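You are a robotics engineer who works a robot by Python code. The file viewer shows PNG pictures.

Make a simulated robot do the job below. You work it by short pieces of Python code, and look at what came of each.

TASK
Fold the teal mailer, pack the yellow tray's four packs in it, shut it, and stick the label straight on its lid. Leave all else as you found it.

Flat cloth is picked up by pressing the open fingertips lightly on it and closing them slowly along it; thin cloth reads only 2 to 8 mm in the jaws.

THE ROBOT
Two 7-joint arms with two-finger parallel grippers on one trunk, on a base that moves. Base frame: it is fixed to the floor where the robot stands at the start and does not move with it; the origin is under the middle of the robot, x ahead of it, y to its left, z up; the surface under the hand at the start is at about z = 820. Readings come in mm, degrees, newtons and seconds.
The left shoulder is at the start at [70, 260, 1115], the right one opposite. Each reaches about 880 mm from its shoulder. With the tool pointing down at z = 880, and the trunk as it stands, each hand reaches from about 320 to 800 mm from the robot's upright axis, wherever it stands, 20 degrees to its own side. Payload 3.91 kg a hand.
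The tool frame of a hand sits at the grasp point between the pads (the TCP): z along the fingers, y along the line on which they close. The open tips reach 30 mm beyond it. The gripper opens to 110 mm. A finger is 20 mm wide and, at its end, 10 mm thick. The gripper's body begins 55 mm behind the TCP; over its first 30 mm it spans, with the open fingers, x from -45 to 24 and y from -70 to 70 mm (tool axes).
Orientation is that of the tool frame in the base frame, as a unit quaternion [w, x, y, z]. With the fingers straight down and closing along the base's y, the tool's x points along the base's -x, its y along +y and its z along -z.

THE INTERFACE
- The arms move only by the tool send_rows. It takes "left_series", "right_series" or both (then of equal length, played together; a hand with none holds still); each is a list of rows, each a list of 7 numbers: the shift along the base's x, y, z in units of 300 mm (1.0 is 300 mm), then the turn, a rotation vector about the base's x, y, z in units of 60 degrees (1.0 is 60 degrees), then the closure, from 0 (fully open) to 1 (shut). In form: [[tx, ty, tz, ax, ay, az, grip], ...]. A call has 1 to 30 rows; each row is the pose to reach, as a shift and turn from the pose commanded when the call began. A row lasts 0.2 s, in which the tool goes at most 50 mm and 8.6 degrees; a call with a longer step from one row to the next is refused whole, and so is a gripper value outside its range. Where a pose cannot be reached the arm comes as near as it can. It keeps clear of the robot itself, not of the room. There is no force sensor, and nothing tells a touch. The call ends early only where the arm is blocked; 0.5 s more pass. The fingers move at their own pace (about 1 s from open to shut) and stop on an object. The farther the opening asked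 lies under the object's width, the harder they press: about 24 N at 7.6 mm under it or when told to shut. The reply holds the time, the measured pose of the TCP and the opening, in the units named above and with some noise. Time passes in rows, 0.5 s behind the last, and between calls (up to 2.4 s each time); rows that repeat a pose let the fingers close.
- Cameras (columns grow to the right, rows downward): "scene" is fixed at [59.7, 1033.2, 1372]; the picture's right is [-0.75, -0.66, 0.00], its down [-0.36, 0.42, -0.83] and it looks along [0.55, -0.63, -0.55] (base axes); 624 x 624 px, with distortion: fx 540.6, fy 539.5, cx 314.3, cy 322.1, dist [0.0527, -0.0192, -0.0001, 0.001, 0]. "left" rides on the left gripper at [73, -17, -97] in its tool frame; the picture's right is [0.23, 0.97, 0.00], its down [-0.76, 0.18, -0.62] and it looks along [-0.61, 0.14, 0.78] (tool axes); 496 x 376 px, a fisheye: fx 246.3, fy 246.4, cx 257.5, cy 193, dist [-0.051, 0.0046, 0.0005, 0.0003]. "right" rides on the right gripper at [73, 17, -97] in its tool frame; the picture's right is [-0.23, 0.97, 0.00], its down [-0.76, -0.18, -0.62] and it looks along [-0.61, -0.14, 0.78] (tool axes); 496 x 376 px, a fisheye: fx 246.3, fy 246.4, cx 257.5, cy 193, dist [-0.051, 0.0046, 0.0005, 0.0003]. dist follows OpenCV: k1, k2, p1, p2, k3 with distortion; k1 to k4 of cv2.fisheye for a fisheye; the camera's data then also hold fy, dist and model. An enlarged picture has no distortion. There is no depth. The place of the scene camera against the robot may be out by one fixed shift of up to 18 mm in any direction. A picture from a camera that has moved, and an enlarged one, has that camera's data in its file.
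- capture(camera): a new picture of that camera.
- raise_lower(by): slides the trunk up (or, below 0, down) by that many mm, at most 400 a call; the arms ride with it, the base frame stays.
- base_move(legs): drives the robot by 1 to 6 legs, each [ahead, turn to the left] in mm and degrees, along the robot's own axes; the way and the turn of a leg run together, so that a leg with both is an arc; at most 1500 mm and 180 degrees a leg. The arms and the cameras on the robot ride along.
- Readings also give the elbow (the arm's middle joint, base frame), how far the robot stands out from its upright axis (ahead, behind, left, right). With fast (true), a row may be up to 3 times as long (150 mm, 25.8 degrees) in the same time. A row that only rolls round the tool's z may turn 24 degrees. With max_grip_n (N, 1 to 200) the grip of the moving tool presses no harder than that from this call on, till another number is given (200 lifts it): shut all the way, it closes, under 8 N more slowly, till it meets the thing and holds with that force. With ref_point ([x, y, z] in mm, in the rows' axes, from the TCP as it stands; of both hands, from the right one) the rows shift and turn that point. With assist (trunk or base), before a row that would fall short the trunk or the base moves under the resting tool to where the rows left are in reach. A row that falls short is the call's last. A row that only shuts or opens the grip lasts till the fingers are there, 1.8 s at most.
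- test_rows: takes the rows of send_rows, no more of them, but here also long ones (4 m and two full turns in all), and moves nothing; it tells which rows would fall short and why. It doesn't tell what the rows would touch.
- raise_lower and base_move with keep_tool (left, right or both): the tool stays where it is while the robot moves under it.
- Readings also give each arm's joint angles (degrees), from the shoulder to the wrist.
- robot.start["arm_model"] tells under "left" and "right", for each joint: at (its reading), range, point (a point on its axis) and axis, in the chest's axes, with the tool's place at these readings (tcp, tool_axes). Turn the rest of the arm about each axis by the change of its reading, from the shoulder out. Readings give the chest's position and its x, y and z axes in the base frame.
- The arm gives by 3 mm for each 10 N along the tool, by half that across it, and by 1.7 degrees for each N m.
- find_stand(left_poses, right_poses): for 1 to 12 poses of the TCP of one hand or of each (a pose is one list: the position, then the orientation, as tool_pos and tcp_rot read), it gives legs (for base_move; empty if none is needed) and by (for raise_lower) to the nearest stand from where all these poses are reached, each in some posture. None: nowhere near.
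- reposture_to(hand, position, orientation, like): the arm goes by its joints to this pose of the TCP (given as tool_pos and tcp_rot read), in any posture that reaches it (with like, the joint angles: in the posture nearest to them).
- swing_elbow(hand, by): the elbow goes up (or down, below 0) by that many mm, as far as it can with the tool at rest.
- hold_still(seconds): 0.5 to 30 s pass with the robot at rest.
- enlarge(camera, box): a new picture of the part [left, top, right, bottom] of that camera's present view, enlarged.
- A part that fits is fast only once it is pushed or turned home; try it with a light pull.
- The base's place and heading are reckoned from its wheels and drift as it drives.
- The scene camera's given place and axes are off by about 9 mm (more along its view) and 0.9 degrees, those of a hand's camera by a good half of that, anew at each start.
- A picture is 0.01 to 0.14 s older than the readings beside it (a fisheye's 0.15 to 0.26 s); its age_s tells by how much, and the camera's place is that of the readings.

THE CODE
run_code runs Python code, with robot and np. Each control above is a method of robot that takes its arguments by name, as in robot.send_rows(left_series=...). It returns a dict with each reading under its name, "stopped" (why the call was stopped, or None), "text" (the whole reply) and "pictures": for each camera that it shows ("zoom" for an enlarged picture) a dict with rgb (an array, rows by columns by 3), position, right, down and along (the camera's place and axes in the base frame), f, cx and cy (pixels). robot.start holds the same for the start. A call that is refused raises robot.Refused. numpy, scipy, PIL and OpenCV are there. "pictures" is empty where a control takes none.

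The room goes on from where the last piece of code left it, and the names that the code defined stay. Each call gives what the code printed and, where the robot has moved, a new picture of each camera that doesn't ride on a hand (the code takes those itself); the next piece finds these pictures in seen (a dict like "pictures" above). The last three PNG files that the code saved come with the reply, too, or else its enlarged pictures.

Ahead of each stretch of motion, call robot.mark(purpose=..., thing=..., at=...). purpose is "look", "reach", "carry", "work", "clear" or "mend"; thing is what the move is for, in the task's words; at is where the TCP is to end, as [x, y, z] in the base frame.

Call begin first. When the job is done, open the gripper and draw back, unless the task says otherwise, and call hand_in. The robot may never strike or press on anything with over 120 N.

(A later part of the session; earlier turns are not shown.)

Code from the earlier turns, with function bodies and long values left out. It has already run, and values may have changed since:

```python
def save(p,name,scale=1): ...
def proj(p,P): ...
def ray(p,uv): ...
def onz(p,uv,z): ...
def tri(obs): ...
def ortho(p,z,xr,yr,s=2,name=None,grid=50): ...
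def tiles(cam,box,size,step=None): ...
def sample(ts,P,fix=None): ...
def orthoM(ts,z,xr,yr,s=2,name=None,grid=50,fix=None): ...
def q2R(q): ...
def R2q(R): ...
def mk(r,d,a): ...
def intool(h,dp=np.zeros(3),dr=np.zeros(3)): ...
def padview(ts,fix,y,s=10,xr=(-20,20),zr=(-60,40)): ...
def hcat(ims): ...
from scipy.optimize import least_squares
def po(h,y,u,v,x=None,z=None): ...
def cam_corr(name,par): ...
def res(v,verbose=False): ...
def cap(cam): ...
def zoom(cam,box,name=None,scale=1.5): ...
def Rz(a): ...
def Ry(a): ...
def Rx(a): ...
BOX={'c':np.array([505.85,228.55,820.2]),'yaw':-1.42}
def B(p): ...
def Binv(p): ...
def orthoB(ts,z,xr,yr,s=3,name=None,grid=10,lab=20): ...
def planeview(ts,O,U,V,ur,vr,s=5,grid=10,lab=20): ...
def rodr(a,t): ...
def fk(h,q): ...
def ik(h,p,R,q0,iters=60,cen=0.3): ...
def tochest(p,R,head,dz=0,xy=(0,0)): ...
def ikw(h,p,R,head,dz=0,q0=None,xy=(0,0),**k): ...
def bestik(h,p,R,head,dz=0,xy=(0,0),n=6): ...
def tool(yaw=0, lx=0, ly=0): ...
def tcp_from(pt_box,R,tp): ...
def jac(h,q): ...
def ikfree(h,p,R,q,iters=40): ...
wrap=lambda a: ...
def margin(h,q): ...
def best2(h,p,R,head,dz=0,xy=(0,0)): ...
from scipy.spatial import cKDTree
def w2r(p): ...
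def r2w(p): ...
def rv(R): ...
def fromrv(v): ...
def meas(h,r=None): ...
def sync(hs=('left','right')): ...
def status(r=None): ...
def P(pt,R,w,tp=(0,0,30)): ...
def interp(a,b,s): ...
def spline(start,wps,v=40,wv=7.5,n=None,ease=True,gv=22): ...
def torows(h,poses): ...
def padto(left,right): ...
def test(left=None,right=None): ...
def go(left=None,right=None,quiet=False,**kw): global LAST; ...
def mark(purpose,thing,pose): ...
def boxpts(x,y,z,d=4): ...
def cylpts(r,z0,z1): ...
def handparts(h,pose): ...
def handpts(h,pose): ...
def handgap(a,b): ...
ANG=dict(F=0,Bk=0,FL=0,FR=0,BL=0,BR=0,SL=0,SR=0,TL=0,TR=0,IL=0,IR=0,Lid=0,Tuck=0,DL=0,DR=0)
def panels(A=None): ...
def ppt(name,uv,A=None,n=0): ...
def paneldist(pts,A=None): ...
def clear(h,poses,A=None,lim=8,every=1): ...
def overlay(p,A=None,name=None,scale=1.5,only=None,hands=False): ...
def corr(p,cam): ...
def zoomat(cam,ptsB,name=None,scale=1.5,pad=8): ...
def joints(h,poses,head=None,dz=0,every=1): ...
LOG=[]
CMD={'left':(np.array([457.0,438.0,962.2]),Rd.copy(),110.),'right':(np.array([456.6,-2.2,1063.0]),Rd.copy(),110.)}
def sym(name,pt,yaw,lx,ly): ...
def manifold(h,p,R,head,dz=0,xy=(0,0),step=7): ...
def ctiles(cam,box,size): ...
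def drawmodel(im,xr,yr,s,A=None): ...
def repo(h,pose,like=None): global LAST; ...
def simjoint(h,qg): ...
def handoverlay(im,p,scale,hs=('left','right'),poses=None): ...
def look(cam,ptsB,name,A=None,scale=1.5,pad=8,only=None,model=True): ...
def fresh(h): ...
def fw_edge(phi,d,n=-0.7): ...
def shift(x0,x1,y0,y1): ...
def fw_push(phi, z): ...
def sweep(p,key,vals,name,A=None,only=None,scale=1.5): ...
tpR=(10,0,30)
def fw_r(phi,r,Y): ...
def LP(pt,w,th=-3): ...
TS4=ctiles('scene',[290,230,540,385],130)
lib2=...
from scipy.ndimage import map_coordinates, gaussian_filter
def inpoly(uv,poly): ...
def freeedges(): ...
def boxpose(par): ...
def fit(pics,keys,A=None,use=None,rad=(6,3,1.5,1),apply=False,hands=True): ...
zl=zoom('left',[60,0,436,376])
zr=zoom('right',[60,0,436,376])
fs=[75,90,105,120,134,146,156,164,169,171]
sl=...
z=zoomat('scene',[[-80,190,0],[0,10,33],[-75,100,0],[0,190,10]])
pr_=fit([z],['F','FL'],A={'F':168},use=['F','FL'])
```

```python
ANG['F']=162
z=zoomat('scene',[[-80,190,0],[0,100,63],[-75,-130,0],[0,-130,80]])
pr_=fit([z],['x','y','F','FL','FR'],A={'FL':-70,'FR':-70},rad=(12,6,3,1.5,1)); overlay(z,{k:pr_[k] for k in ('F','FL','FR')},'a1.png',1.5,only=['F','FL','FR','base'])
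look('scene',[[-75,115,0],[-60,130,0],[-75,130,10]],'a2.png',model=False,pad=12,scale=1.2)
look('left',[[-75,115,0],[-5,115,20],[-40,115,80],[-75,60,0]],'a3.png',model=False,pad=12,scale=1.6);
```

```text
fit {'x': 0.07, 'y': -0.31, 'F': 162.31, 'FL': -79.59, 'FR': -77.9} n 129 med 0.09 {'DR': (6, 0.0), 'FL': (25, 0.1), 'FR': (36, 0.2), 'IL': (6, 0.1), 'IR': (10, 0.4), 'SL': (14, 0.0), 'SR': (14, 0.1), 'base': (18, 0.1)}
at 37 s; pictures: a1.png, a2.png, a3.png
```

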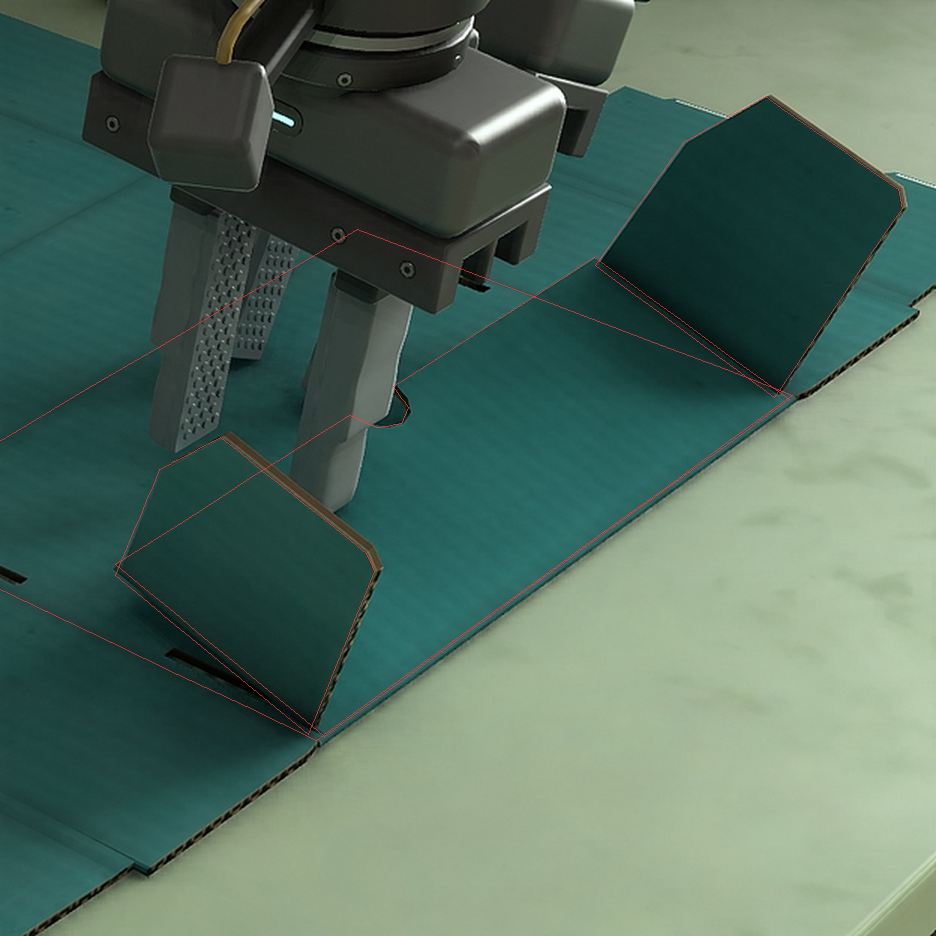

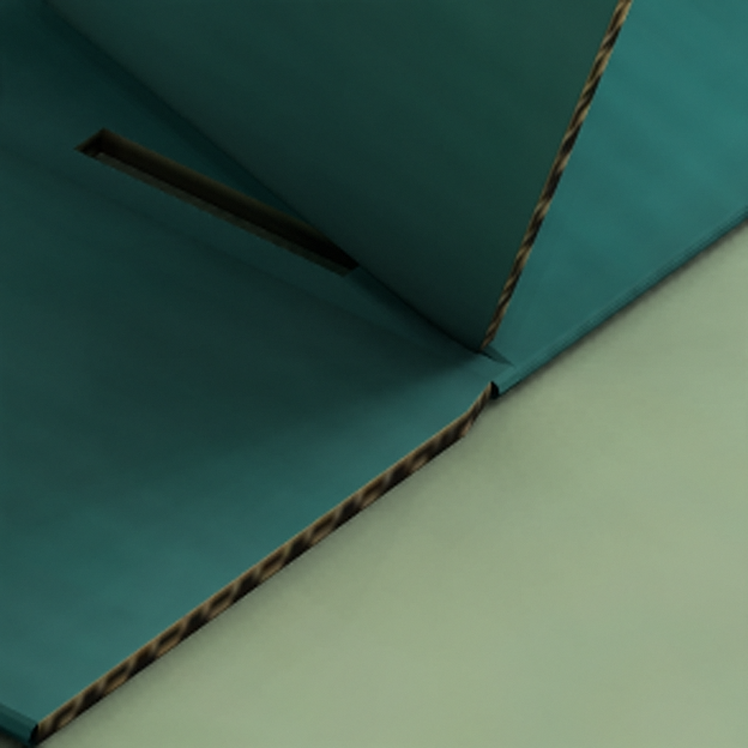

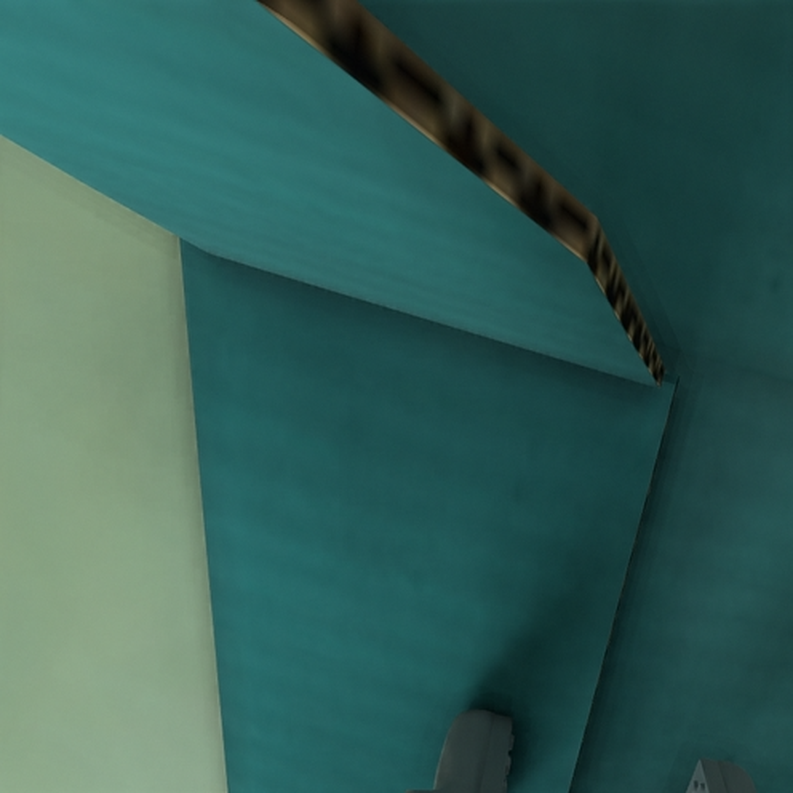

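```python
sl=[LP(fw_r(f,57,50),34,np.interp(f,[97,171],[-4,-6])) for f in (160,148,134,118,102)]+[LP([-80,50,58],44),LP([-94,50,58],54),LP([-99,50,58],60)]
mark('work','teal mailer front wall',sl[-1])
go(sl)
z=zoomat('scene',[[-130,190,0],[-75,100,80],[-75,-180,0],[-120,-180,80]])
pr_=fit([z],['x','y','F','FL','FR'],A={'F':86,'FL':-30,'FR':-30},rad=(15,8,4,1.5,1)); overlay(z,{k:pr_[k] for k in ('F','FL','FR')},'a1.png',1.5,only=['F','FL','FR','base']);
```

```text
left tipB [-69.   49.4  61. ] meas-cmd [-0.  -0.5  1.5] [-0.1 -0.1  0. ] w 59.9 q [ 119   16 -124  109  -57   16   71]
right tipB [ 35.7 -20.4   7.4] meas-cmd [-0.7  0.8  7.1] [0.4 0.  0. ] w 24.0 q [ 101    7 -115   87  -41    8  103]
t 38.8 stopped None chest [-1.4, -0.2, 1116.3]
fit {'x': 0.37, 'y': -0.23, 'F': 83.3, 'FL': -30.0, 'FR': -37.64} n 97 med 0.17 {'BR': (1, 0.4), 'F': (30, 0.1), 'FR': (36, 0.2), 'IR': (9, 0.2), 'SL': (7, 0.2), 'SR': (1, 0.6), 'base': (13, 0.3)}
at 39 s; pictures: scene, a1.png
```

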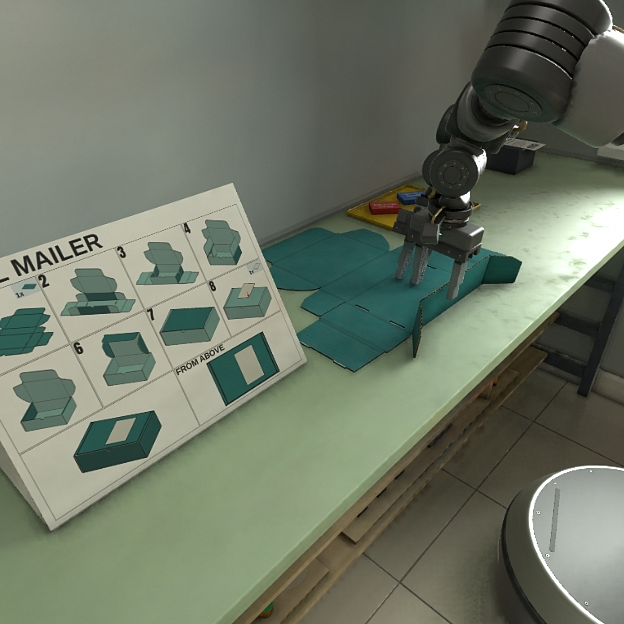

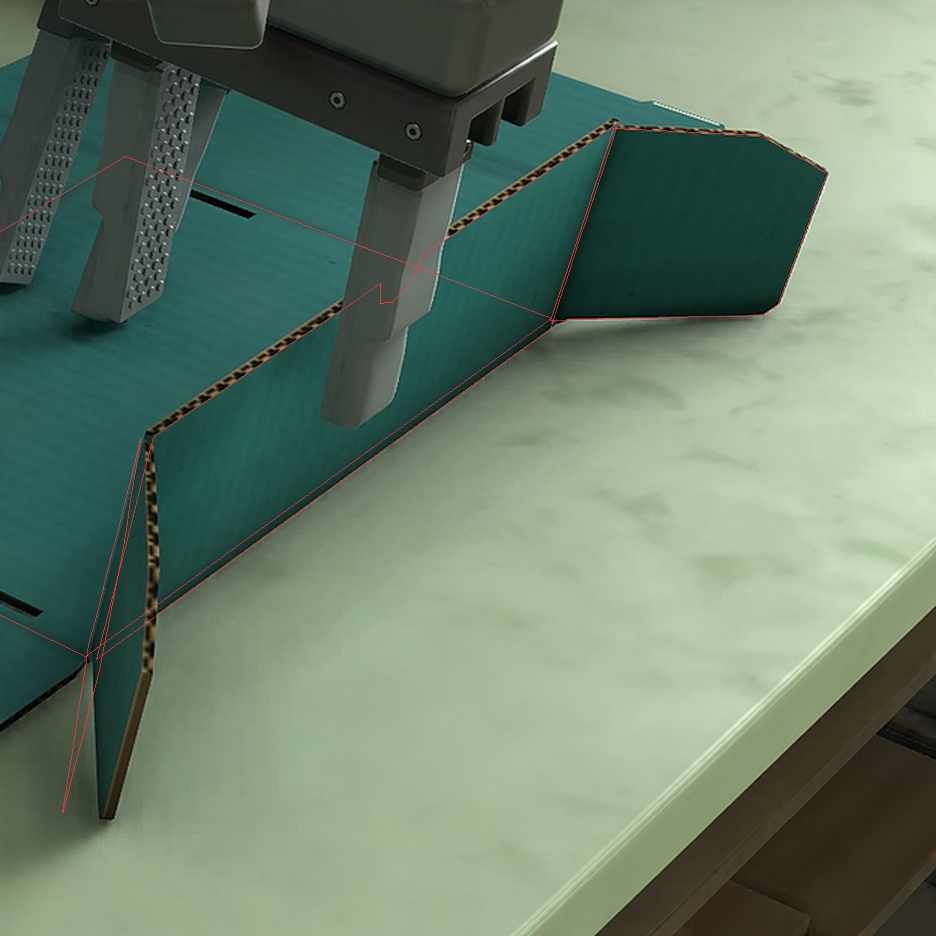

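```python
ANG.update(F=83.3,FL=-38,FR=-37.6)
def ear_sweep(sgn,es,ws,z=28,d=45,hx=-77):
    out=[]
    for e,w in zip(es,ws):
        a=np.radians(e); m=5*abs(np.cos(a))+10*abs(np.sin(a))+1.5
        c=np.array([hx+d*np.sin(a)-m*np.cos(a),sgn*(115+d*np.cos(a)+m*np.sin(a)),z])
        out.append((c,w))
    return out
RL0=tool(-90,0,0)
def LF(c,w): return P(c,RL0,w,(0,w/2+5,30))   # far finger's tip centre
es=[-45,-25,-5,15,35,55,75,95,115,132,146]; ws=[60,60,60,62,66,68,70,68,62,52,42]
sw=ear_sweep(1,es,ws)
app=spline(CMD['left'],[LF([-45,56,82],60),LF([-95,95,84],60),LF([-128,128,60],60),LF(sw[0][0]+[-4,-4,0],60)],v=40)
sl=[LF(c,w) for c,w in sw]+[P([-66,73,28],RL0,28),P([-72,71,28],RL0,14),P([-73.5,71,28],RL0,7)]
clear('left',app,lim=5); clear('left',sl,[{'FL':e,'F':88} for e in es+[156,168,175]],lim=4)
print([Binv(s[0]).round(0).tolist() for s in sl]); print(min(handgap(a,CMD['right']) for a in app+sl)); test(app+sl)
mark('work','teal mailer left front ear',sl[-1])
go(app+sl[:-3],quiet=True)
go(sl[-3:]+[sl[-1]],max_grip_n=8)
z=zoomat('scene',[[-130,190,0],[-75,100,80],[-20,30,0],[-75,30,80]]); overlay(z,{'F':90,'FL':170},'a1.png',1.3,only=['F','FL']);
```

```text
left near: {('f+', 'FL'): (2.5, 5)}
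left near: {('f+', 'FL'): (-1.5, 2), ('f-', 'F'): (-1.5, 13), ('f-', 'FL'): (1.1, 13)}
[[-152.0, 138.0, 58.0], [-140.0, 151.0, 58.0], [-123.0, 159.0, 58.0], [-110.0, 161.0, 58.0], [-98.0, 158.0, 58.0], [-86.0, 151.0, 58.0], [-77.0, 139.0, 58.0], [-70.0, 123.0, 58.0], [-67.0, 107.0, 58.0], [-66.0, 94.0, 58.0], [-69.0, 84.0, 58.0], [-66.0, 73.0, 58.0], [-72.0, 71.0, 58.0], [-74.0, 71.0, 58.0]]
57.96270389108221
TEST: every row is in reach
left tipB [-70.6  70.8  29.4] meas-cmd [ 2.8 -0.3  1.4] [ 0.2 -0.2  0.3] w 26.1 q [ 112   20 -119  105  -64   14   65]
right tipB [ 34.1 -20.6   7.4] meas-cmd [-2.3  0.7  7.1] [ 0.4 -0.1  0.3] w 25.0 q [ 102    7 -115   87  -42    8  103]
t 44.3 stopped None chest [0.3, -0.6, 1113.8]
at 45 s; pictures: scene, a1.png
```

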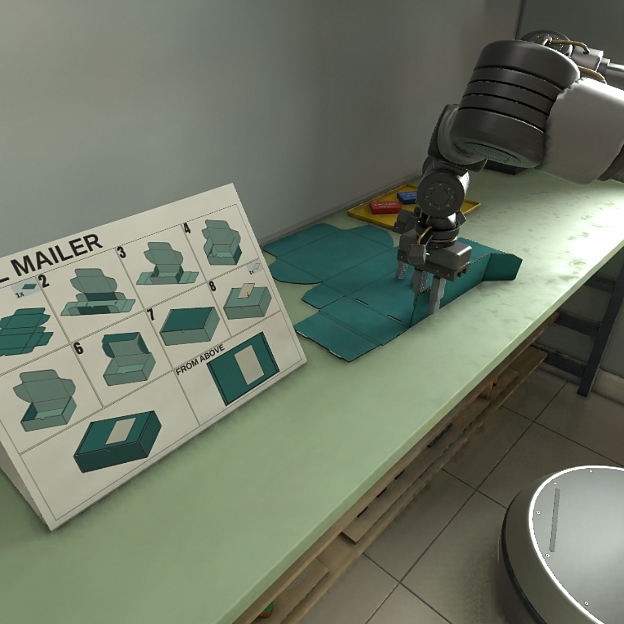

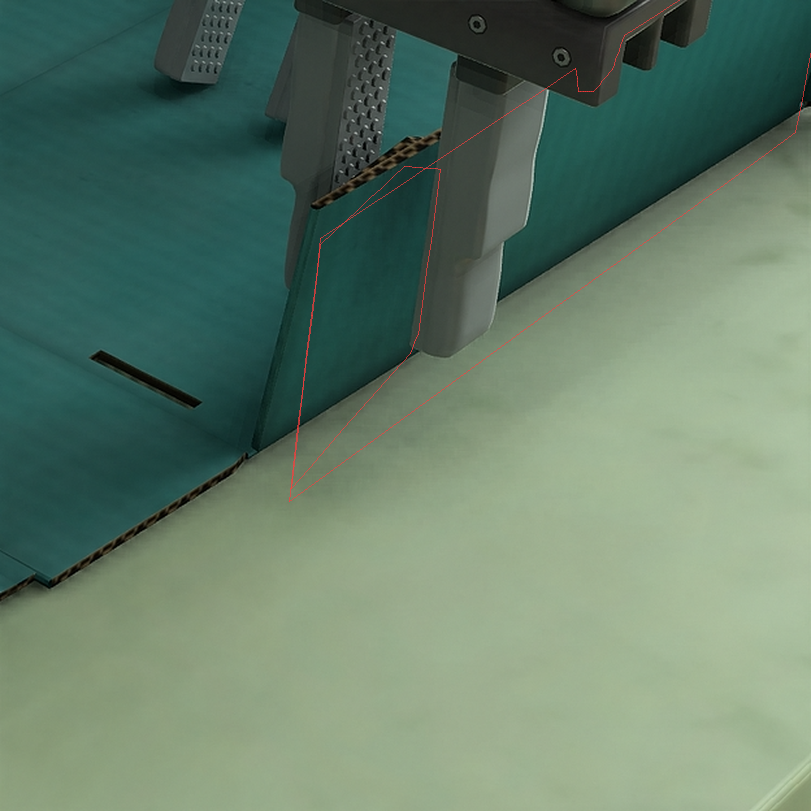

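```python
def scenepics(size=130,box=(265,200,545,385)): return ctiles('scene',list(box),size)
def overview(name='a1.png',A=None,box=(265,150,545,430),scale=1.7,only=None):
    z=zoom('scene',box); im=overlay(z,A,None,scale,only); im.save(name); return z
SP=scenepics()
best=None
for y0 in (-3,-6,-9):
    pr_=fit(SP,['x','y','yaw'],A={'yaw':y0,'x':6,'F':86,'FL':158},use=['IL','IR','SL','BL','DL','DR','Tuck','base'],rad=(15,10,5,2,1))
overview(A={'F':86,'FL':158});
```

```text
fit {'x': 8.54, 'y': -14.05, 'yaw': -2.04} n 451 med 0.18 {'BL': (72, 0.2), 'DL': (56, 0.2), 'DR': (61, 0.2), 'IL': (52, 0.5), 'IR': (31, 0.2), 'SL': (47, 0.1), 'Tuck': (54, 0.2), 'base': (78, 0.2)}
fit {'x': 8.54, 'y': -14.05, 'yaw': -2.04} n 451 med 0.18 {'BL': (72, 0.2), 'DL': (56, 0.2), 'DR': (61, 0.2), 'IL': (52, 0.6), 'IR': (31, 0.2), 'SL': (47, 0.1), 'Tuck': (54, 0.2), 'base': (78, 0.2)}
fit {'x': 8.54, 'y': -14.05, 'yaw': -2.04} n 451 med 0.18 {'BL': (72, 0.2), 'DL': (56, 0.2), 'DR': (61, 0.2), 'IL': (52, 0.5), 'IR': (31, 0.2), 'SL': (47, 0.1), 'Tuck': (54, 0.2), 'base': (78, 0.2)}
at 46 s; pictures: a1.png
```

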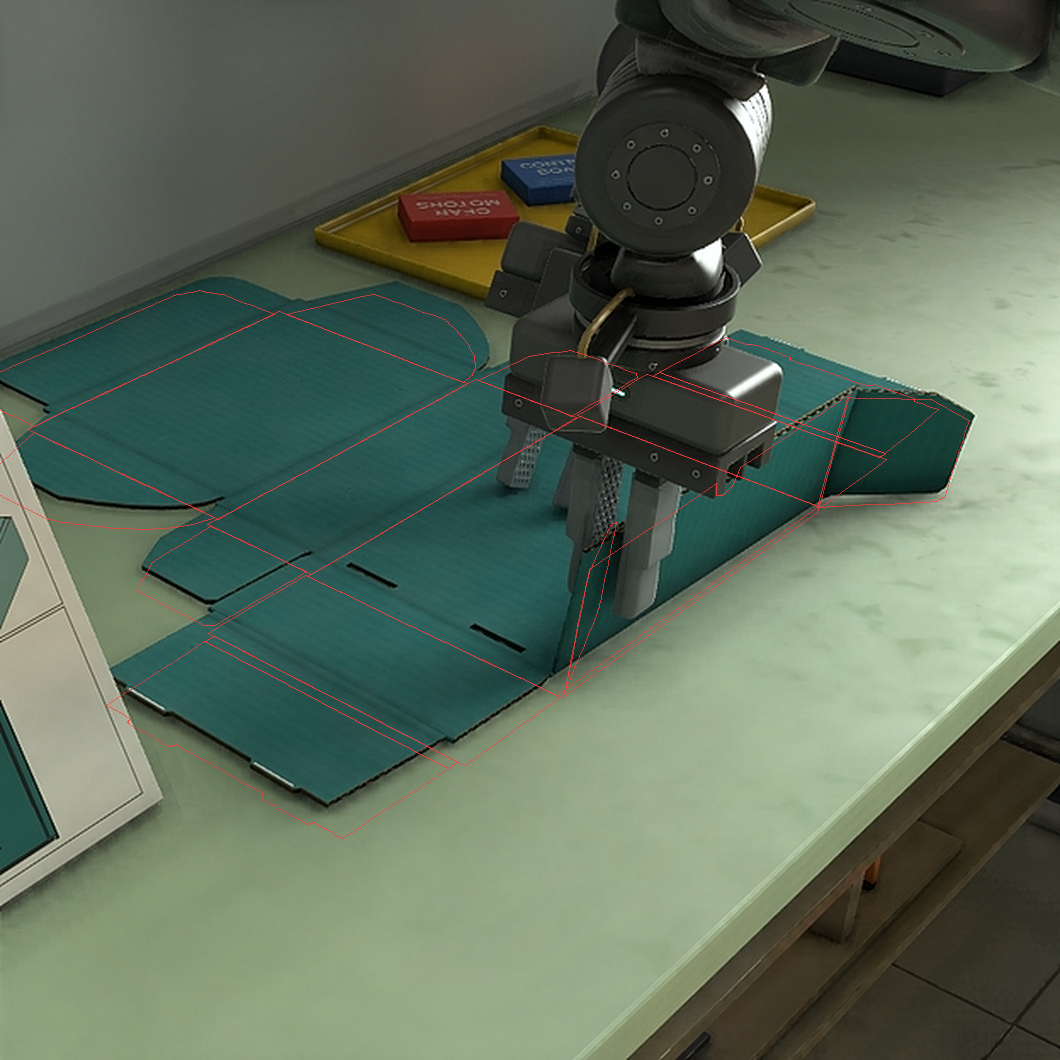

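```python
fit(SP,['x','y','yaw'],A={'yaw':-2,'x':8.5,'y':-14,'F':86,'FL':158},use=['IL','IR','SL','BL','DL','DR','Tuck','base'],rad=(2,1),apply=True)
pr_=fit(SP,['F','FR'],A={'F':82,'FR':-38,'FL':158},use=['F','FR'],rad=(6,3,1))
ANG.update(F=pr_['F'],FR=pr_['FR'],FL=158)
z=zoomat('left',[[-80,120,72],[-80,40,72],[-40,40,70],[-75,115,0]]); sweep(z,'FL',[150,160,170],'a1.png',only=['FL','F'],scale=2)
status()
```

```text
fit {'x': 8.54, 'y': -14.03, 'yaw': -2.04} n 451 med 0.19 {'BL': (72, 0.2), 'DL': (56, 0.2), 'DR': (61, 0.2), 'IL': (52, 0.5), 'IR': (31, 0.2), 'SL': (47, 0.1), 'Tuck': (54, 0.2), 'base': (78, 0.2)}
fit {'F': 82.75, 'FR': -34.83} n 142 med 0.2 {'F': (56, 0.1), 'FR': (86, 0.3)}
left tipB [-82.1  82.   29.4] meas-cmd [ 2.8 -0.2  1.4] [ 0.2 -0.2  0.3] w 26.1 q [ 112   20 -119  105  -64   14   65]
right tipB [25.8 -5.6  7.4] meas-cmd [-2.4  0.6  7.1] [ 0.4 -0.   0.3] w 25.0 q [ 102    7 -115   87  -42    8  103]
t 44.3 stopped None chest [0.3, -0.6, 1113.8]
at 46 s; pictures: a1.png
```

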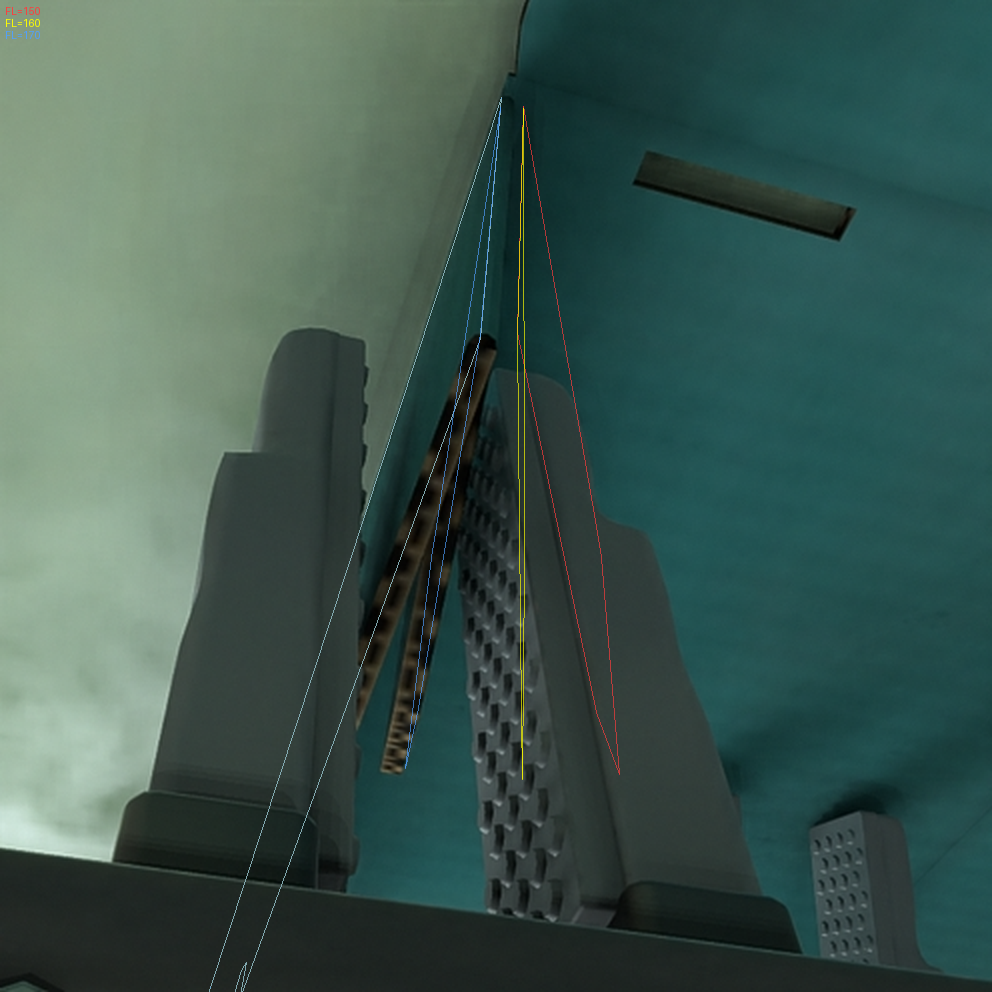

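```python
RL0=tool(-90,0,0)
sw=ear_sweep(1,[152,135,118,102],[40,55,62,62],hx=-80,d=42)
sl=[LF(c,w) for c,w in sw]
RE=tool(0,0,3); WE=80
hovE=P([104,192,45],RE,WE,(0,WE/2,30))
sl+=spline(sl[-1],[LF([-36,122,75],62),P([10,150,100],tool(-50,0,0),70),hovE],v=45,wv=8.3)
print(len(sl),min(handgap(a,CMD['right']) for a in sl)); clear('left',sl[5:],{'FL':85},lim=8); joints('left',[hovE]); test(sl)
print('max y',max(handpts('left',s)[:,1].max() for s in sl))
mark('reach','teal mailer left back ear',sl[-1])
go(sl,max_grip_n=200)
SP=scenepics()
for e0 in (50,70,85): pr_=fit(SP,['x','y','yaw','F','FL','FR'],A={'FL':e0},rad=(10,5,2,1))
overview(A={k:pr_[k] for k in ('F','FL','FR')});
```

```text
17 55.88613913326924
left near: {}
left 0 margin -6 [ 101.   -8. -153.   29.  -56.   63.  120.] [ 364.  315. 1159.]
TEST: left hand would fall short: row 17 (row 17: joint 3 at its end (1 is at the shoulder); short by 11.0 mm and 4.0 degrees; another posture of the arm reaches the last pose; with assist the robot looks for a place from which the rows are in reach)
max y 460.53731652904526
left tipB [ 95.1 151.7  56.2] meas-cmd [-8.8 -0.5  9.1] [ 0.2 -0.1 -4.1] w 80.3 q [ 103   -6 -147   32  -61   58  112]
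right tipB [24.8 -4.4  6.7] meas-cmd [-3.2  1.8  6.4] [0.5 0.  0.4] w 25.1 q [ 101    7 -115   87  -41    8  103]
t 50.0 stopped None chest [-1.7, -1.8, 1113.0]
fit {'x': -0.09, 'y': -0.04, 'yaw': 0.12, 'F': 82.99, 'FL': 40.29, 'FR': -35.01} n 674 med 0.18 {'BL': (72, 0.2), 'BR': (5, 0.2), 'DL': (44, 0.2), 'DR': (44, 0.2), 'F': (180, 0.1), 'FL': (3, 0.1), 'FR': (87, 0.2), 'IL': (54, 0.5), 'IR': (41, 0.1), 'SL': (47, 0.1), 'SR': (4, 0.4), 'Tuck': (22, 0.2), 'base': (71, 0.2)}
fit {'x': 0.03, 'y': -0.15, 'yaw': 0.13, 'F': 82.89, 'FL': 96.53, 'FR': -35.08} n 814 med 0.16 {'BL': (72, 0.2), 'BR': (5, 0.2), 'DL': (44, 0.3), 'DR': (44, 0.2), 'F': (180, 0.1), 'FL': (97, 0.1), 'FR': (87, 0.2), 'IL': (54, 0.5), 'IR': (41, 0.1), 'SL': (47, 0.1), 'SR': (4, 0.6), 'Tuck': (22, 0.2), 'base': (117, 0.2)}
fit {'x': 0.04, 'y': -0.15, 'yaw': 0.13, 'F': 82.89, 'FL': 96.52, 'FR': -35.08} n 814 med 0.16 {'BL': (72, 0.2), 'BR': (5, 0.2), 'DL': (44, 0.3), 'DR': (44, 0.2), 'F': (180, 0.1), 'FL': (97, 0.1), 'FR': (87, 0.2), 'IL': (54, 0.5), 'IR': (41, 0.1), 'SL': (47, 0.1), 'SR': (4, 0.6), 'Tuck': (22, 0.2), 'base': (117, 0.2)}
at 50 s; pictures: scene, a1.png
```

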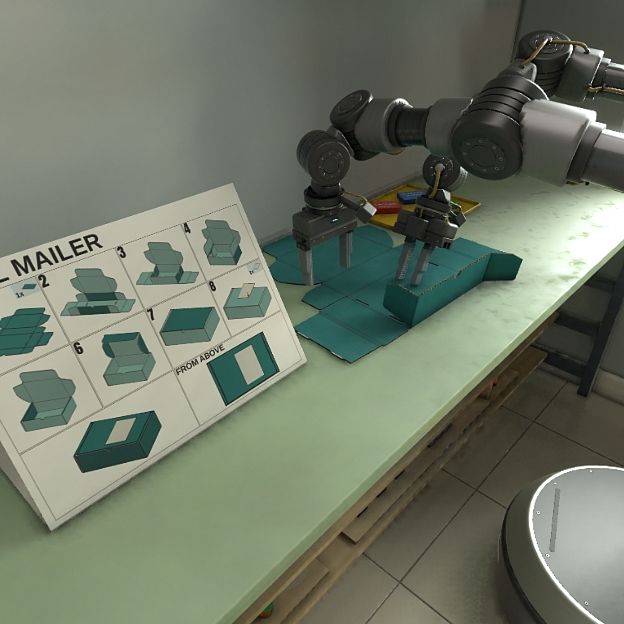

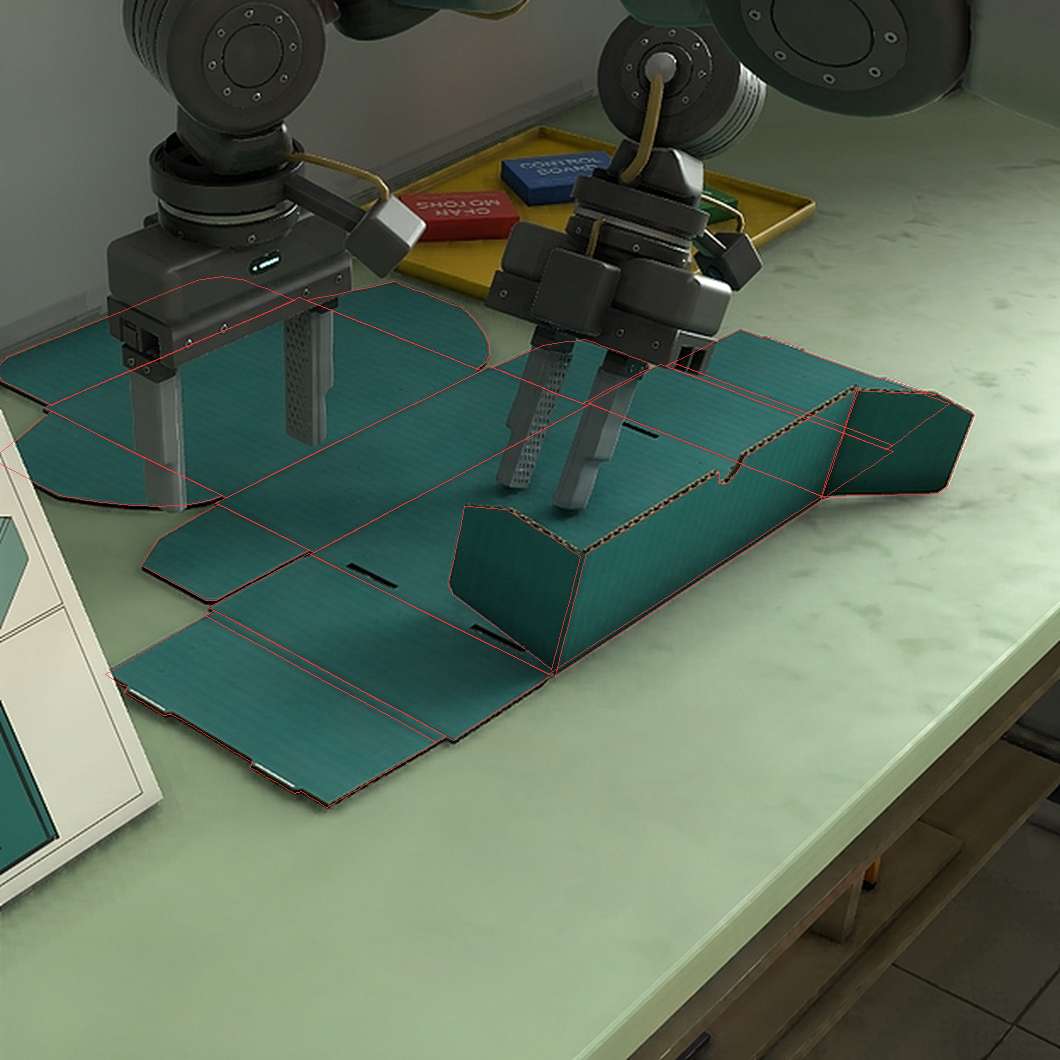

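```python
ANG.update(F=82.9,FL=96.5,FR=-35); BOX['yaw']+=0.13
def test(left=None,right=None,must=True):
    left,right=padto(left,right); a={}
    for h,s in (('left',left),('right',right)):
        if s:
            if len(s)>30: s=[s[i] for i in np.linspace(0,len(s)-1,30).round().astype(int)]
            a[h+'_series']=torows(h,s)
    t=robot.test_rows(**a)['text']; print('TEST:',t)
    if must and 'every row is in reach' not in t: raise RuntimeError('test failed')
print(LOG[-1][-400:])
sync(['left'])
d=np.array([-55,5,0.]); pR,RR_,wR=CMD['right']
sr=spline(CMD['right'],[(pR+d,Rz(2)@RR_,wR)],v=14)
old=dict(BOX); BOX['c']=BOX['c']+d; BOX['yaw']+=2
RE=tool(0,0,3); hovE=P([104,196,35],RE,WE,(0,WE/2,30)); joints('left',[hovE,P([104,186,0],RE,WE,(0,WE/2,30)),P([104,60,20],RE,WE,(0,WE/2,30))])
BOXnew=dict(BOX); BOX.update(old)
sl=spline(CMD['left'],[hovE],n=len(sr))
test(sl,sr); mark('carry','teal mailer',sr[-1]); go(sl,sr)
BOX.update(BOXnew)
SP=scenepics(box=(275,200,560,400)); pr_=fit(SP,['x','y','yaw'],rad=(15,8,4,2,1),apply=True); print(BOX); status()
overview(box=(275,150,565,440));
```

```text
es: [101.4, 7.3, -115.3, 87.1, -41.3, 7.9, 102.7]
right_elbow: [508.0, -134.7, 1176.7]
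left joints allow a turn about the tool's z of: [290.0, -70.0]
trunk travel left (down, up): [-625.0, 315.0]
robot x, y, heading: [1.6, -1.5, 17.3]
stands out: [761.0, 284.0, 323.0, 353.0]
chest position: [-1.7, -1.8, 1113.0]
chest axes: [[0.9546, 0.2978, 0.0016], [-0.2978, 0.9546, 0.0], [-0.0015, -0.0005, 1.0]]
left 0 margin 17 [ 107.    9. -130.   61.  -63.   35.  125.] [ 329.  410. 1209.]
left 1 margin 18 [ 104.    8. -129.   61.  -60.   32.  127.] [ 335.  408. 1187.]
left 2 margin 21 [ 106.   -1. -123.   67.  -63.   29.  141.] [ 350.  348. 1203.]
TEST: every row is in reach
left tipB [ 45.5 160.7  34.7] meas-cmd [ 2.2  0.1 -2.4] [ 0. -0. -0.] w 80.3 q [ 104   10 -123   57  -70   31  119]
right tipB [-23.6  -5.8   7.5] meas-cmd [ 3.7 -0.6  7.2] [ 0.6 -0.4 -0.2] w 24.1 q [ 102    7 -114   96  -42    2  108]
t 51.4 stopped None chest [-0.6, -1.2, 1113.8]
fit {'x': 18.97, 'y': 0.15, 'yaw': -2.38} n 692 med 0.2 {'BL': (50, 0.1), 'BR': (16, 0.2), 'DL': (46, 0.2), 'DR': (12, 0.1), 'F': (162, 0.2), 'FL': (90, 0.2), 'FR': (72, 0.6), 'IL': (53, 0.1), 'IR': (34, 0.2), 'SL': (44, 0.2), 'SR': (10, 0.1), 'Tuck': (25, 0.2), 'base': (78, 0.2)}
{'c': array([481.83, 219.32, 820.2 ]), 'yaw': np.float64(-4.504118755777281)}
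left tipB [ 80.7 159.4  34.7] meas-cmd [ 2.2  0.1 -2.4] [ 0. -0. -0.] w 80.3 q [ 104   10 -123   57  -70   31  119]
right tipB [12.7 -7.6  7.5] meas-cmd [ 3.7 -0.6  7.2] [ 0.6 -0.3 -0.2] w 24.1 q [ 102    7 -114   96  -42    2  108]
t 51.4 stopped None chest [-0.6, -1.2, 1113.8]
at 51 s; pictures: scene, a1.png
```

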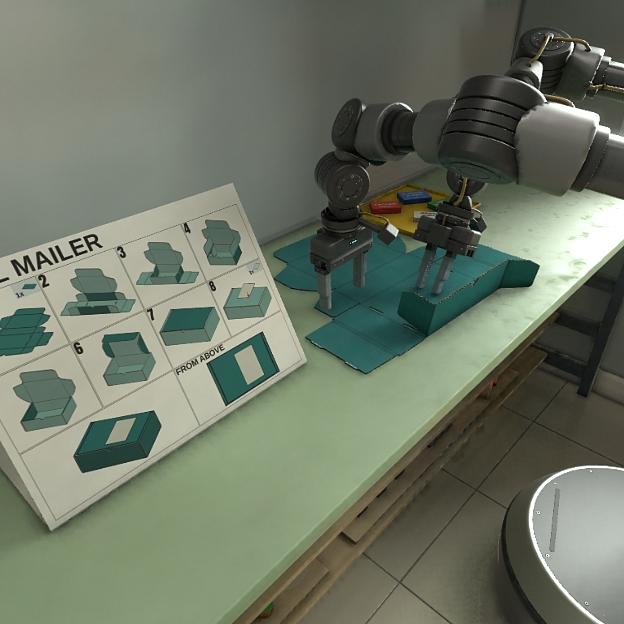

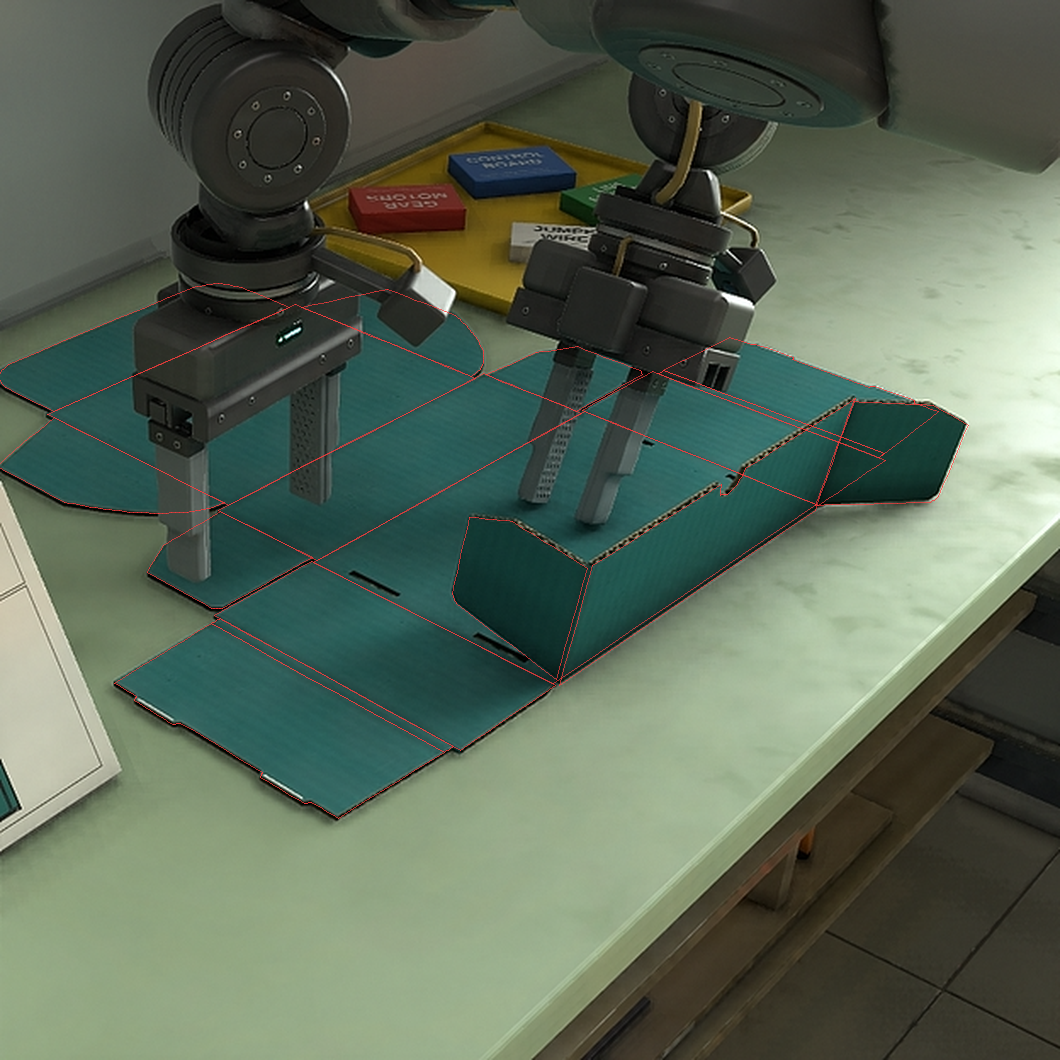

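```python
sync(['left']); pm,Rm,_=meas('right'); 
RHr=tool(90,0,-25)
sr=[P([12,-17,5],RHr,25,tpR),P([10,-22,9],RHr,47,tpR),P([8,-25,9],RHr,68,tpR),P([8,-25,8],RHr,80,tpR),P([8,-25,3],RHr,80,tpR),P([8,-25,-5],RHr,80,tpR)]
WE=100; RE=tool(0,0,3.5); tpE=(0,WE/2,30)
sl=spline(CMD['left'],[P([104,193,14],RE,WE,tpE),P([104,191,2],RE,WE,tpE)],n=6)+[P([104,189,-1.2],RE,WE,tpE),P([104,186,-1.2],RE,WE,tpE),P([104,183,-1.2],RE,WE,tpE)]
test(sl,sr); mark('reach','teal mailer left back ear',sl[-1]); go(sl,sr)
p,R,w=meas('left'); print(Binv(p+R@[0,w/2,30]),Binv(p+R@[0,w/2+10,30]))
za=look('scene',[[85,186,0],[125,186,0],[104,200,15]],'a1.png',scale=1.0,only=['BL'])
```

```text
TEST: every row is in reach
left tipB [100.7 136.    3. ] meas-cmd [-3.4  2.7  1.2] [ 0.4 -0.2  0.3] w 101.0 q [ 100    3 -125   48  -68   33  116]
right tipB [  8.6 -16.1   5.2] meas-cmd [ 0.5 -0.3  5.9] [ 0.3 -0.1 -0.1] w 79.9 q [ 102    8 -113   99  -44   -2  114]
t 53.5 stopped None chest [-1.2, -1.0, 1113.2]
[100.43 186.41   0.32] [100.38 196.4   -0.22]
at 53 s; pictures: scene, a1.png
```

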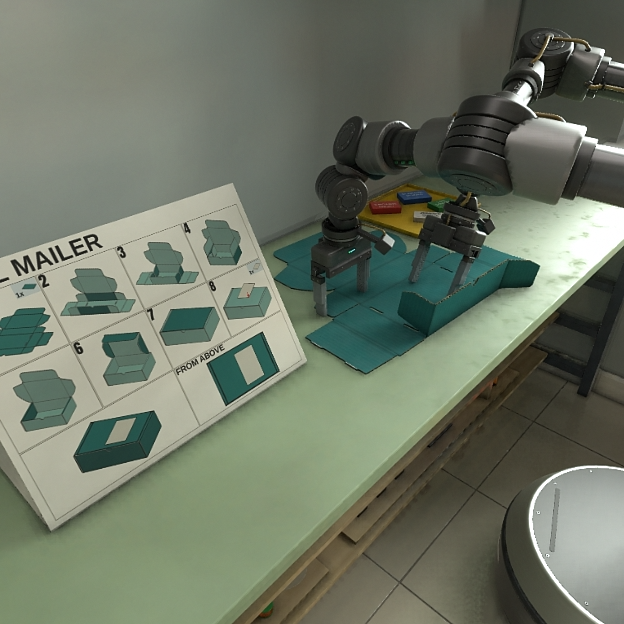

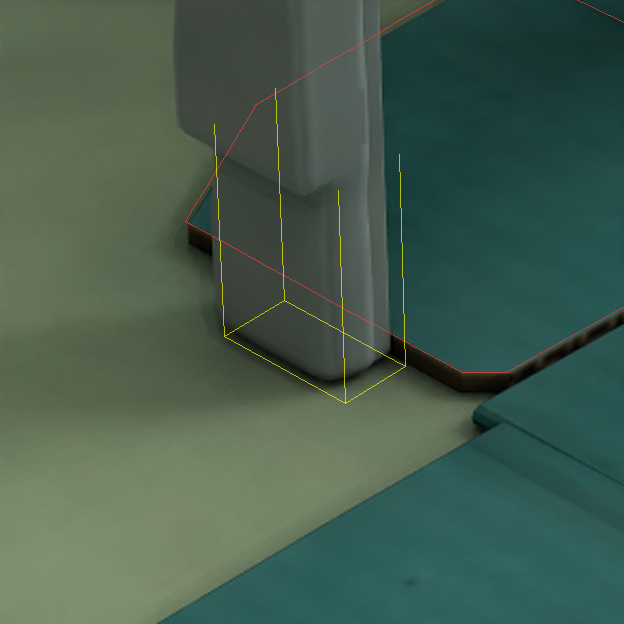

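```python
def ear_edge(sgn,phi,d,X=104,n=-1.0,Y0=114.9,L=70.7):
    a=np.radians(phi); return np.array([X,sgn*Y0,1.5])+(L-d)*np.array([0,sgn*np.cos(a),np.sin(a)])+n*np.array([0,-sgn*np.sin(a),np.cos(a)])
sl=[P(ear_edge(1,f,d),RE,WE,tpE) for f,d in ((1,3.0),(5,3.4),(10,3.6),(16,3.8),(23,4.1),(31,4.6),(40,5.3),(50,6.3),(60,8))]
print(min(handgap(a,CMD['right']) for a in sl))
test(sl); mark('work','teal mailer left back ear',sl[-1]); go(sl)
za=look('scene',[[75,186,0],[145,186,0],[104,115,90],[60,115,0]],'a1.png',scale=1.0,only=['BL'],A={'BL':60})
```

```text
67.49470737979667
TEST: every row is in reach
left tipB [102.6 102.3  64. ] meas-cmd [-1.5  4.4  5.7] [ 1.2 -0.3  0.2] w 100.2 q [ 106    1 -122   50  -74   34  118]
right tipB [  8.5 -16.6   5.2] meas-cmd [ 0.4 -0.8  5.9] [ 0.3 -0.1 -0.3] w 79.9 q [ 102    8 -113   99  -44   -2  114]
t 55.7 stopped None chest [-2.2, -0.8, 1112.7]
at 56 s; pictures: scene, a1.png
```

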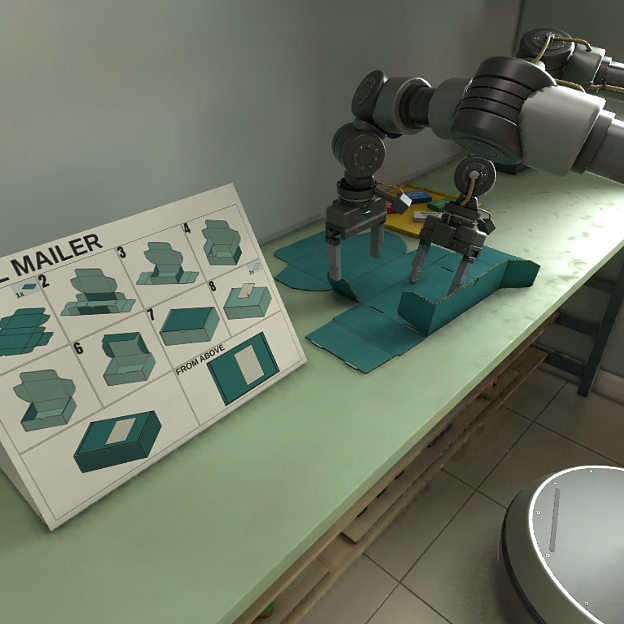

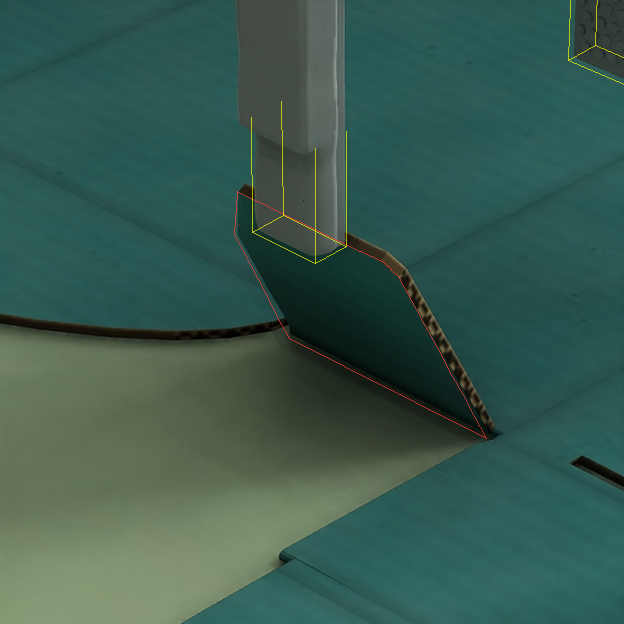

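```python
def ear_face(sgn,phi,r,X=104,Y0=114.9):
    a=np.radians(phi); return np.array([X,sgn*Y0,1.5])+r*np.array([0,sgn*np.cos(a),np.sin(a)])-1.5*np.array([0,-sgn*np.sin(a),np.cos(a)])
def LE(pt,w,ly): return P(pt,tool(0,0,ly),w,(0,w/2,30))
sl=[LE(ear_edge(1,f,d),w,3.5) for f,d,w in ((69,7,90),(79,6.5,76),(89,6,62),(99,6,50),(109,6,44),(119,7,44))]
sl+=[LE(ear_face(1,f,r),44,ly) for f,r,ly in ((130,62,5),(140,59,7),(149,57,9),(156,56,10),(159.5,56,10))]
print([round(handgap(a,CMD['right'])) for a in sl])
test(sl); mark('work','teal mailer left back ear',sl[-1]); go(sl)
p,R,w=meas('left'); q=Binv(p+R@[0,w/2,30]); print(q,180-np.degrees(np.arctan2(q[2]-1.5-1.5,114.9-q[1])))
za=look('scene',[[75,116,0],[145,116,0],[104,30,50],[60,45,0]],'a1.png',scale=1.0,only=['BL'],A={'BL':158})
```

```text
[68, 71, 73, 71, 64, 56, 50, 47, 45, 43, 42]
TEST: every row is in reach
left tipB [102.2  40.7  26.4] meas-cmd [-1.9 -0.8  0.1] [ 0.3 -0.2 -0. ] w 44.2 q [ 101    2 -115   55  -69   32  125]
right tipB [  8.5 -16.5   5.2] meas-cmd [ 0.4 -0.8  5.9] [ 0.4 -0.1 -0.3] w 79.9 q [ 102    8 -113   99  -44   -2  114]
t 58.8 stopped None chest [-1.9, -0.9, 1114.4]
[102.24  62.47  22.69] 159.4154420023299
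at 59 s; pictures: scene, a1.png
```

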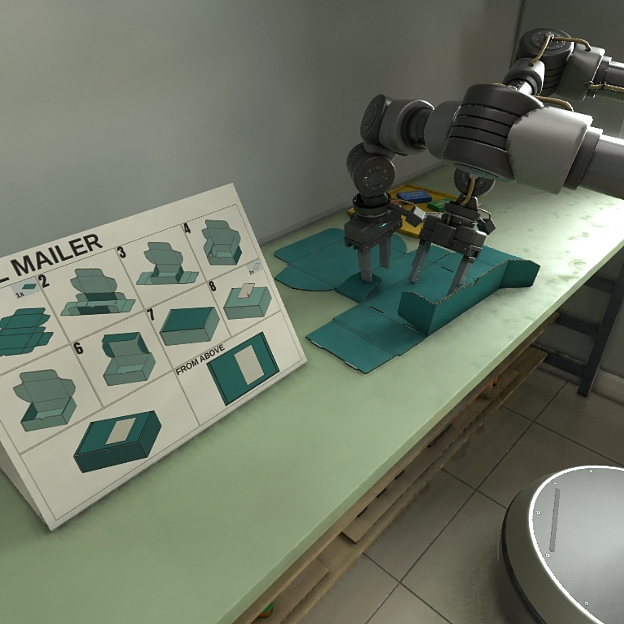

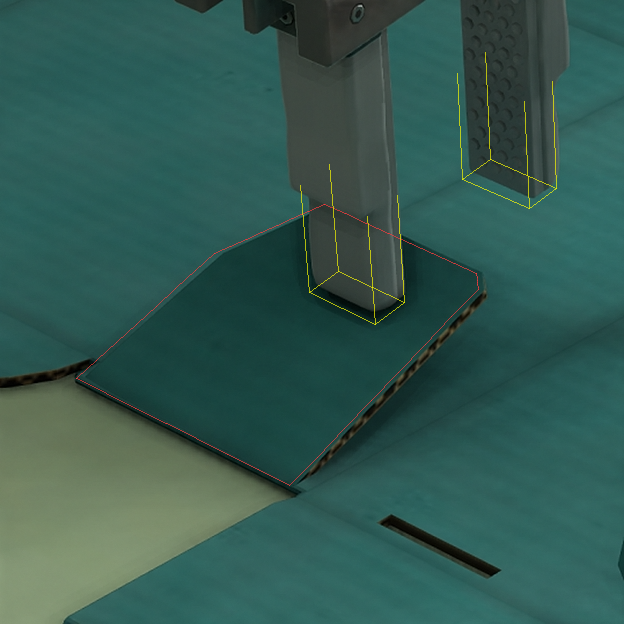

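```python
ANG['BL']=89
rel=[LE(ear_face(1,f,56),44,ly) for f,ly in ((148,9),(133,7),(117,5),(101,3))]+[LE([104,120,58],48,2),LE([104,130,62],52,0)]
RA=tool(0,-15,0); tpA=(10,0,30)
anc=P([0,55,-5.5],RA,64,tpA)
sl=rel+spline(rel[-1],[P([80,100,92],tool(0,-5,0),58),P([25,58,75],RA,64,tpA),P([0,55,12],RA,64,tpA)],v=42)+[P([0,55,3],RA,64,tpA),P([0,55,-2],RA,64,tpA),anc]
def RF(c,w,lx=0,ly=0): return P(c,tool(90,lx,ly),w,(0,-w/2-5,30))
es=[-42,-22,-2,18,38,58,78,98,116,132,144]
swR=ear_sweep(-1,es,[60,60,60,62,66,68,70,68,62,52,42],z=20,hx=-77.5)
st=RF(swR[0][0]+[-5,5,0],60,-14,0)
sr=[CMD['right']]*len(rel)+spline(CMD['right'],[P([8,-28,15],RHr,80,tpR),P([-15,-70,100],tool(90,-5,-15),70),RF([-110,-118,92],60,-12,-3),st],v=42)
sl,sr=padto(sl,sr)
print(len(sl),min(handgap(a,b) for a,b in zip(sl,sr))); clear('left',sl[6:-3],lim=6); clear('right',sr[9:],lim=6)
test(sl,sr); mark('reach','teal mailer right front ear',sr[-1]); go(sl,sr)
SP=scenepics(box=(275,200,560,400)); pr_=fit(SP,['x','y','yaw','F','FL','FR','BL'],rad=(6,3,1.5,1),apply=True)
```

```text
16 45.51520449852762
left near: {('f+', 'FL'): (3.4, 5), ('f+', 'base'): (0.0, 6), ('f+', 'table'): (3.0, 6), ('f-', 'base'): (0.0, 6), ('f-', 'table'): (3.0, 6)}
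right near: {('f+', 'table'): (1.9, 6)}
TEST: every row is in reach
left tipB [ 8.4 54.5  5.2] meas-cmd [-1.4 -0.4  8. ] [ 0.  -0.4 -0.2] w 63.2 q [ 102   20 -110  105  -65   -7  153]
right tipB [-152.  -135.9   11.5] meas-cmd [ 3.4 -0.6 -0. ] [ 0.3 -0.1 -0. ] w 59.3 q [ 116  -18 -111  129  -65   -1  164]
t 63.4 stopped None chest [-2.3, -0.6, 1114.0]
fit {'x': -0.74, 'y': -0.9, 'yaw': -0.25, 'F': 83.0, 'FL': 95.95, 'FR': -31.89, 'BL': 82.46} n 633 med 0.15 {'BL': (51, 0.2), 'DL': (60, 0.3), 'DR': (31, 0.5), 'F': (84, 0.2), 'FL': (82, 0.1), 'FR': (40, 0.2), 'IL': (54, 0.1), 'IR': (52, 0.1), 'SL': (44, 0.0), 'SR': (4, 0.5), 'Tuck': (55, 0.2), 'base': (76, 0.2)}
at 63 s; pictures: scene, 256_zoom.png, 257_zoom.png, 258_zoom.png
```

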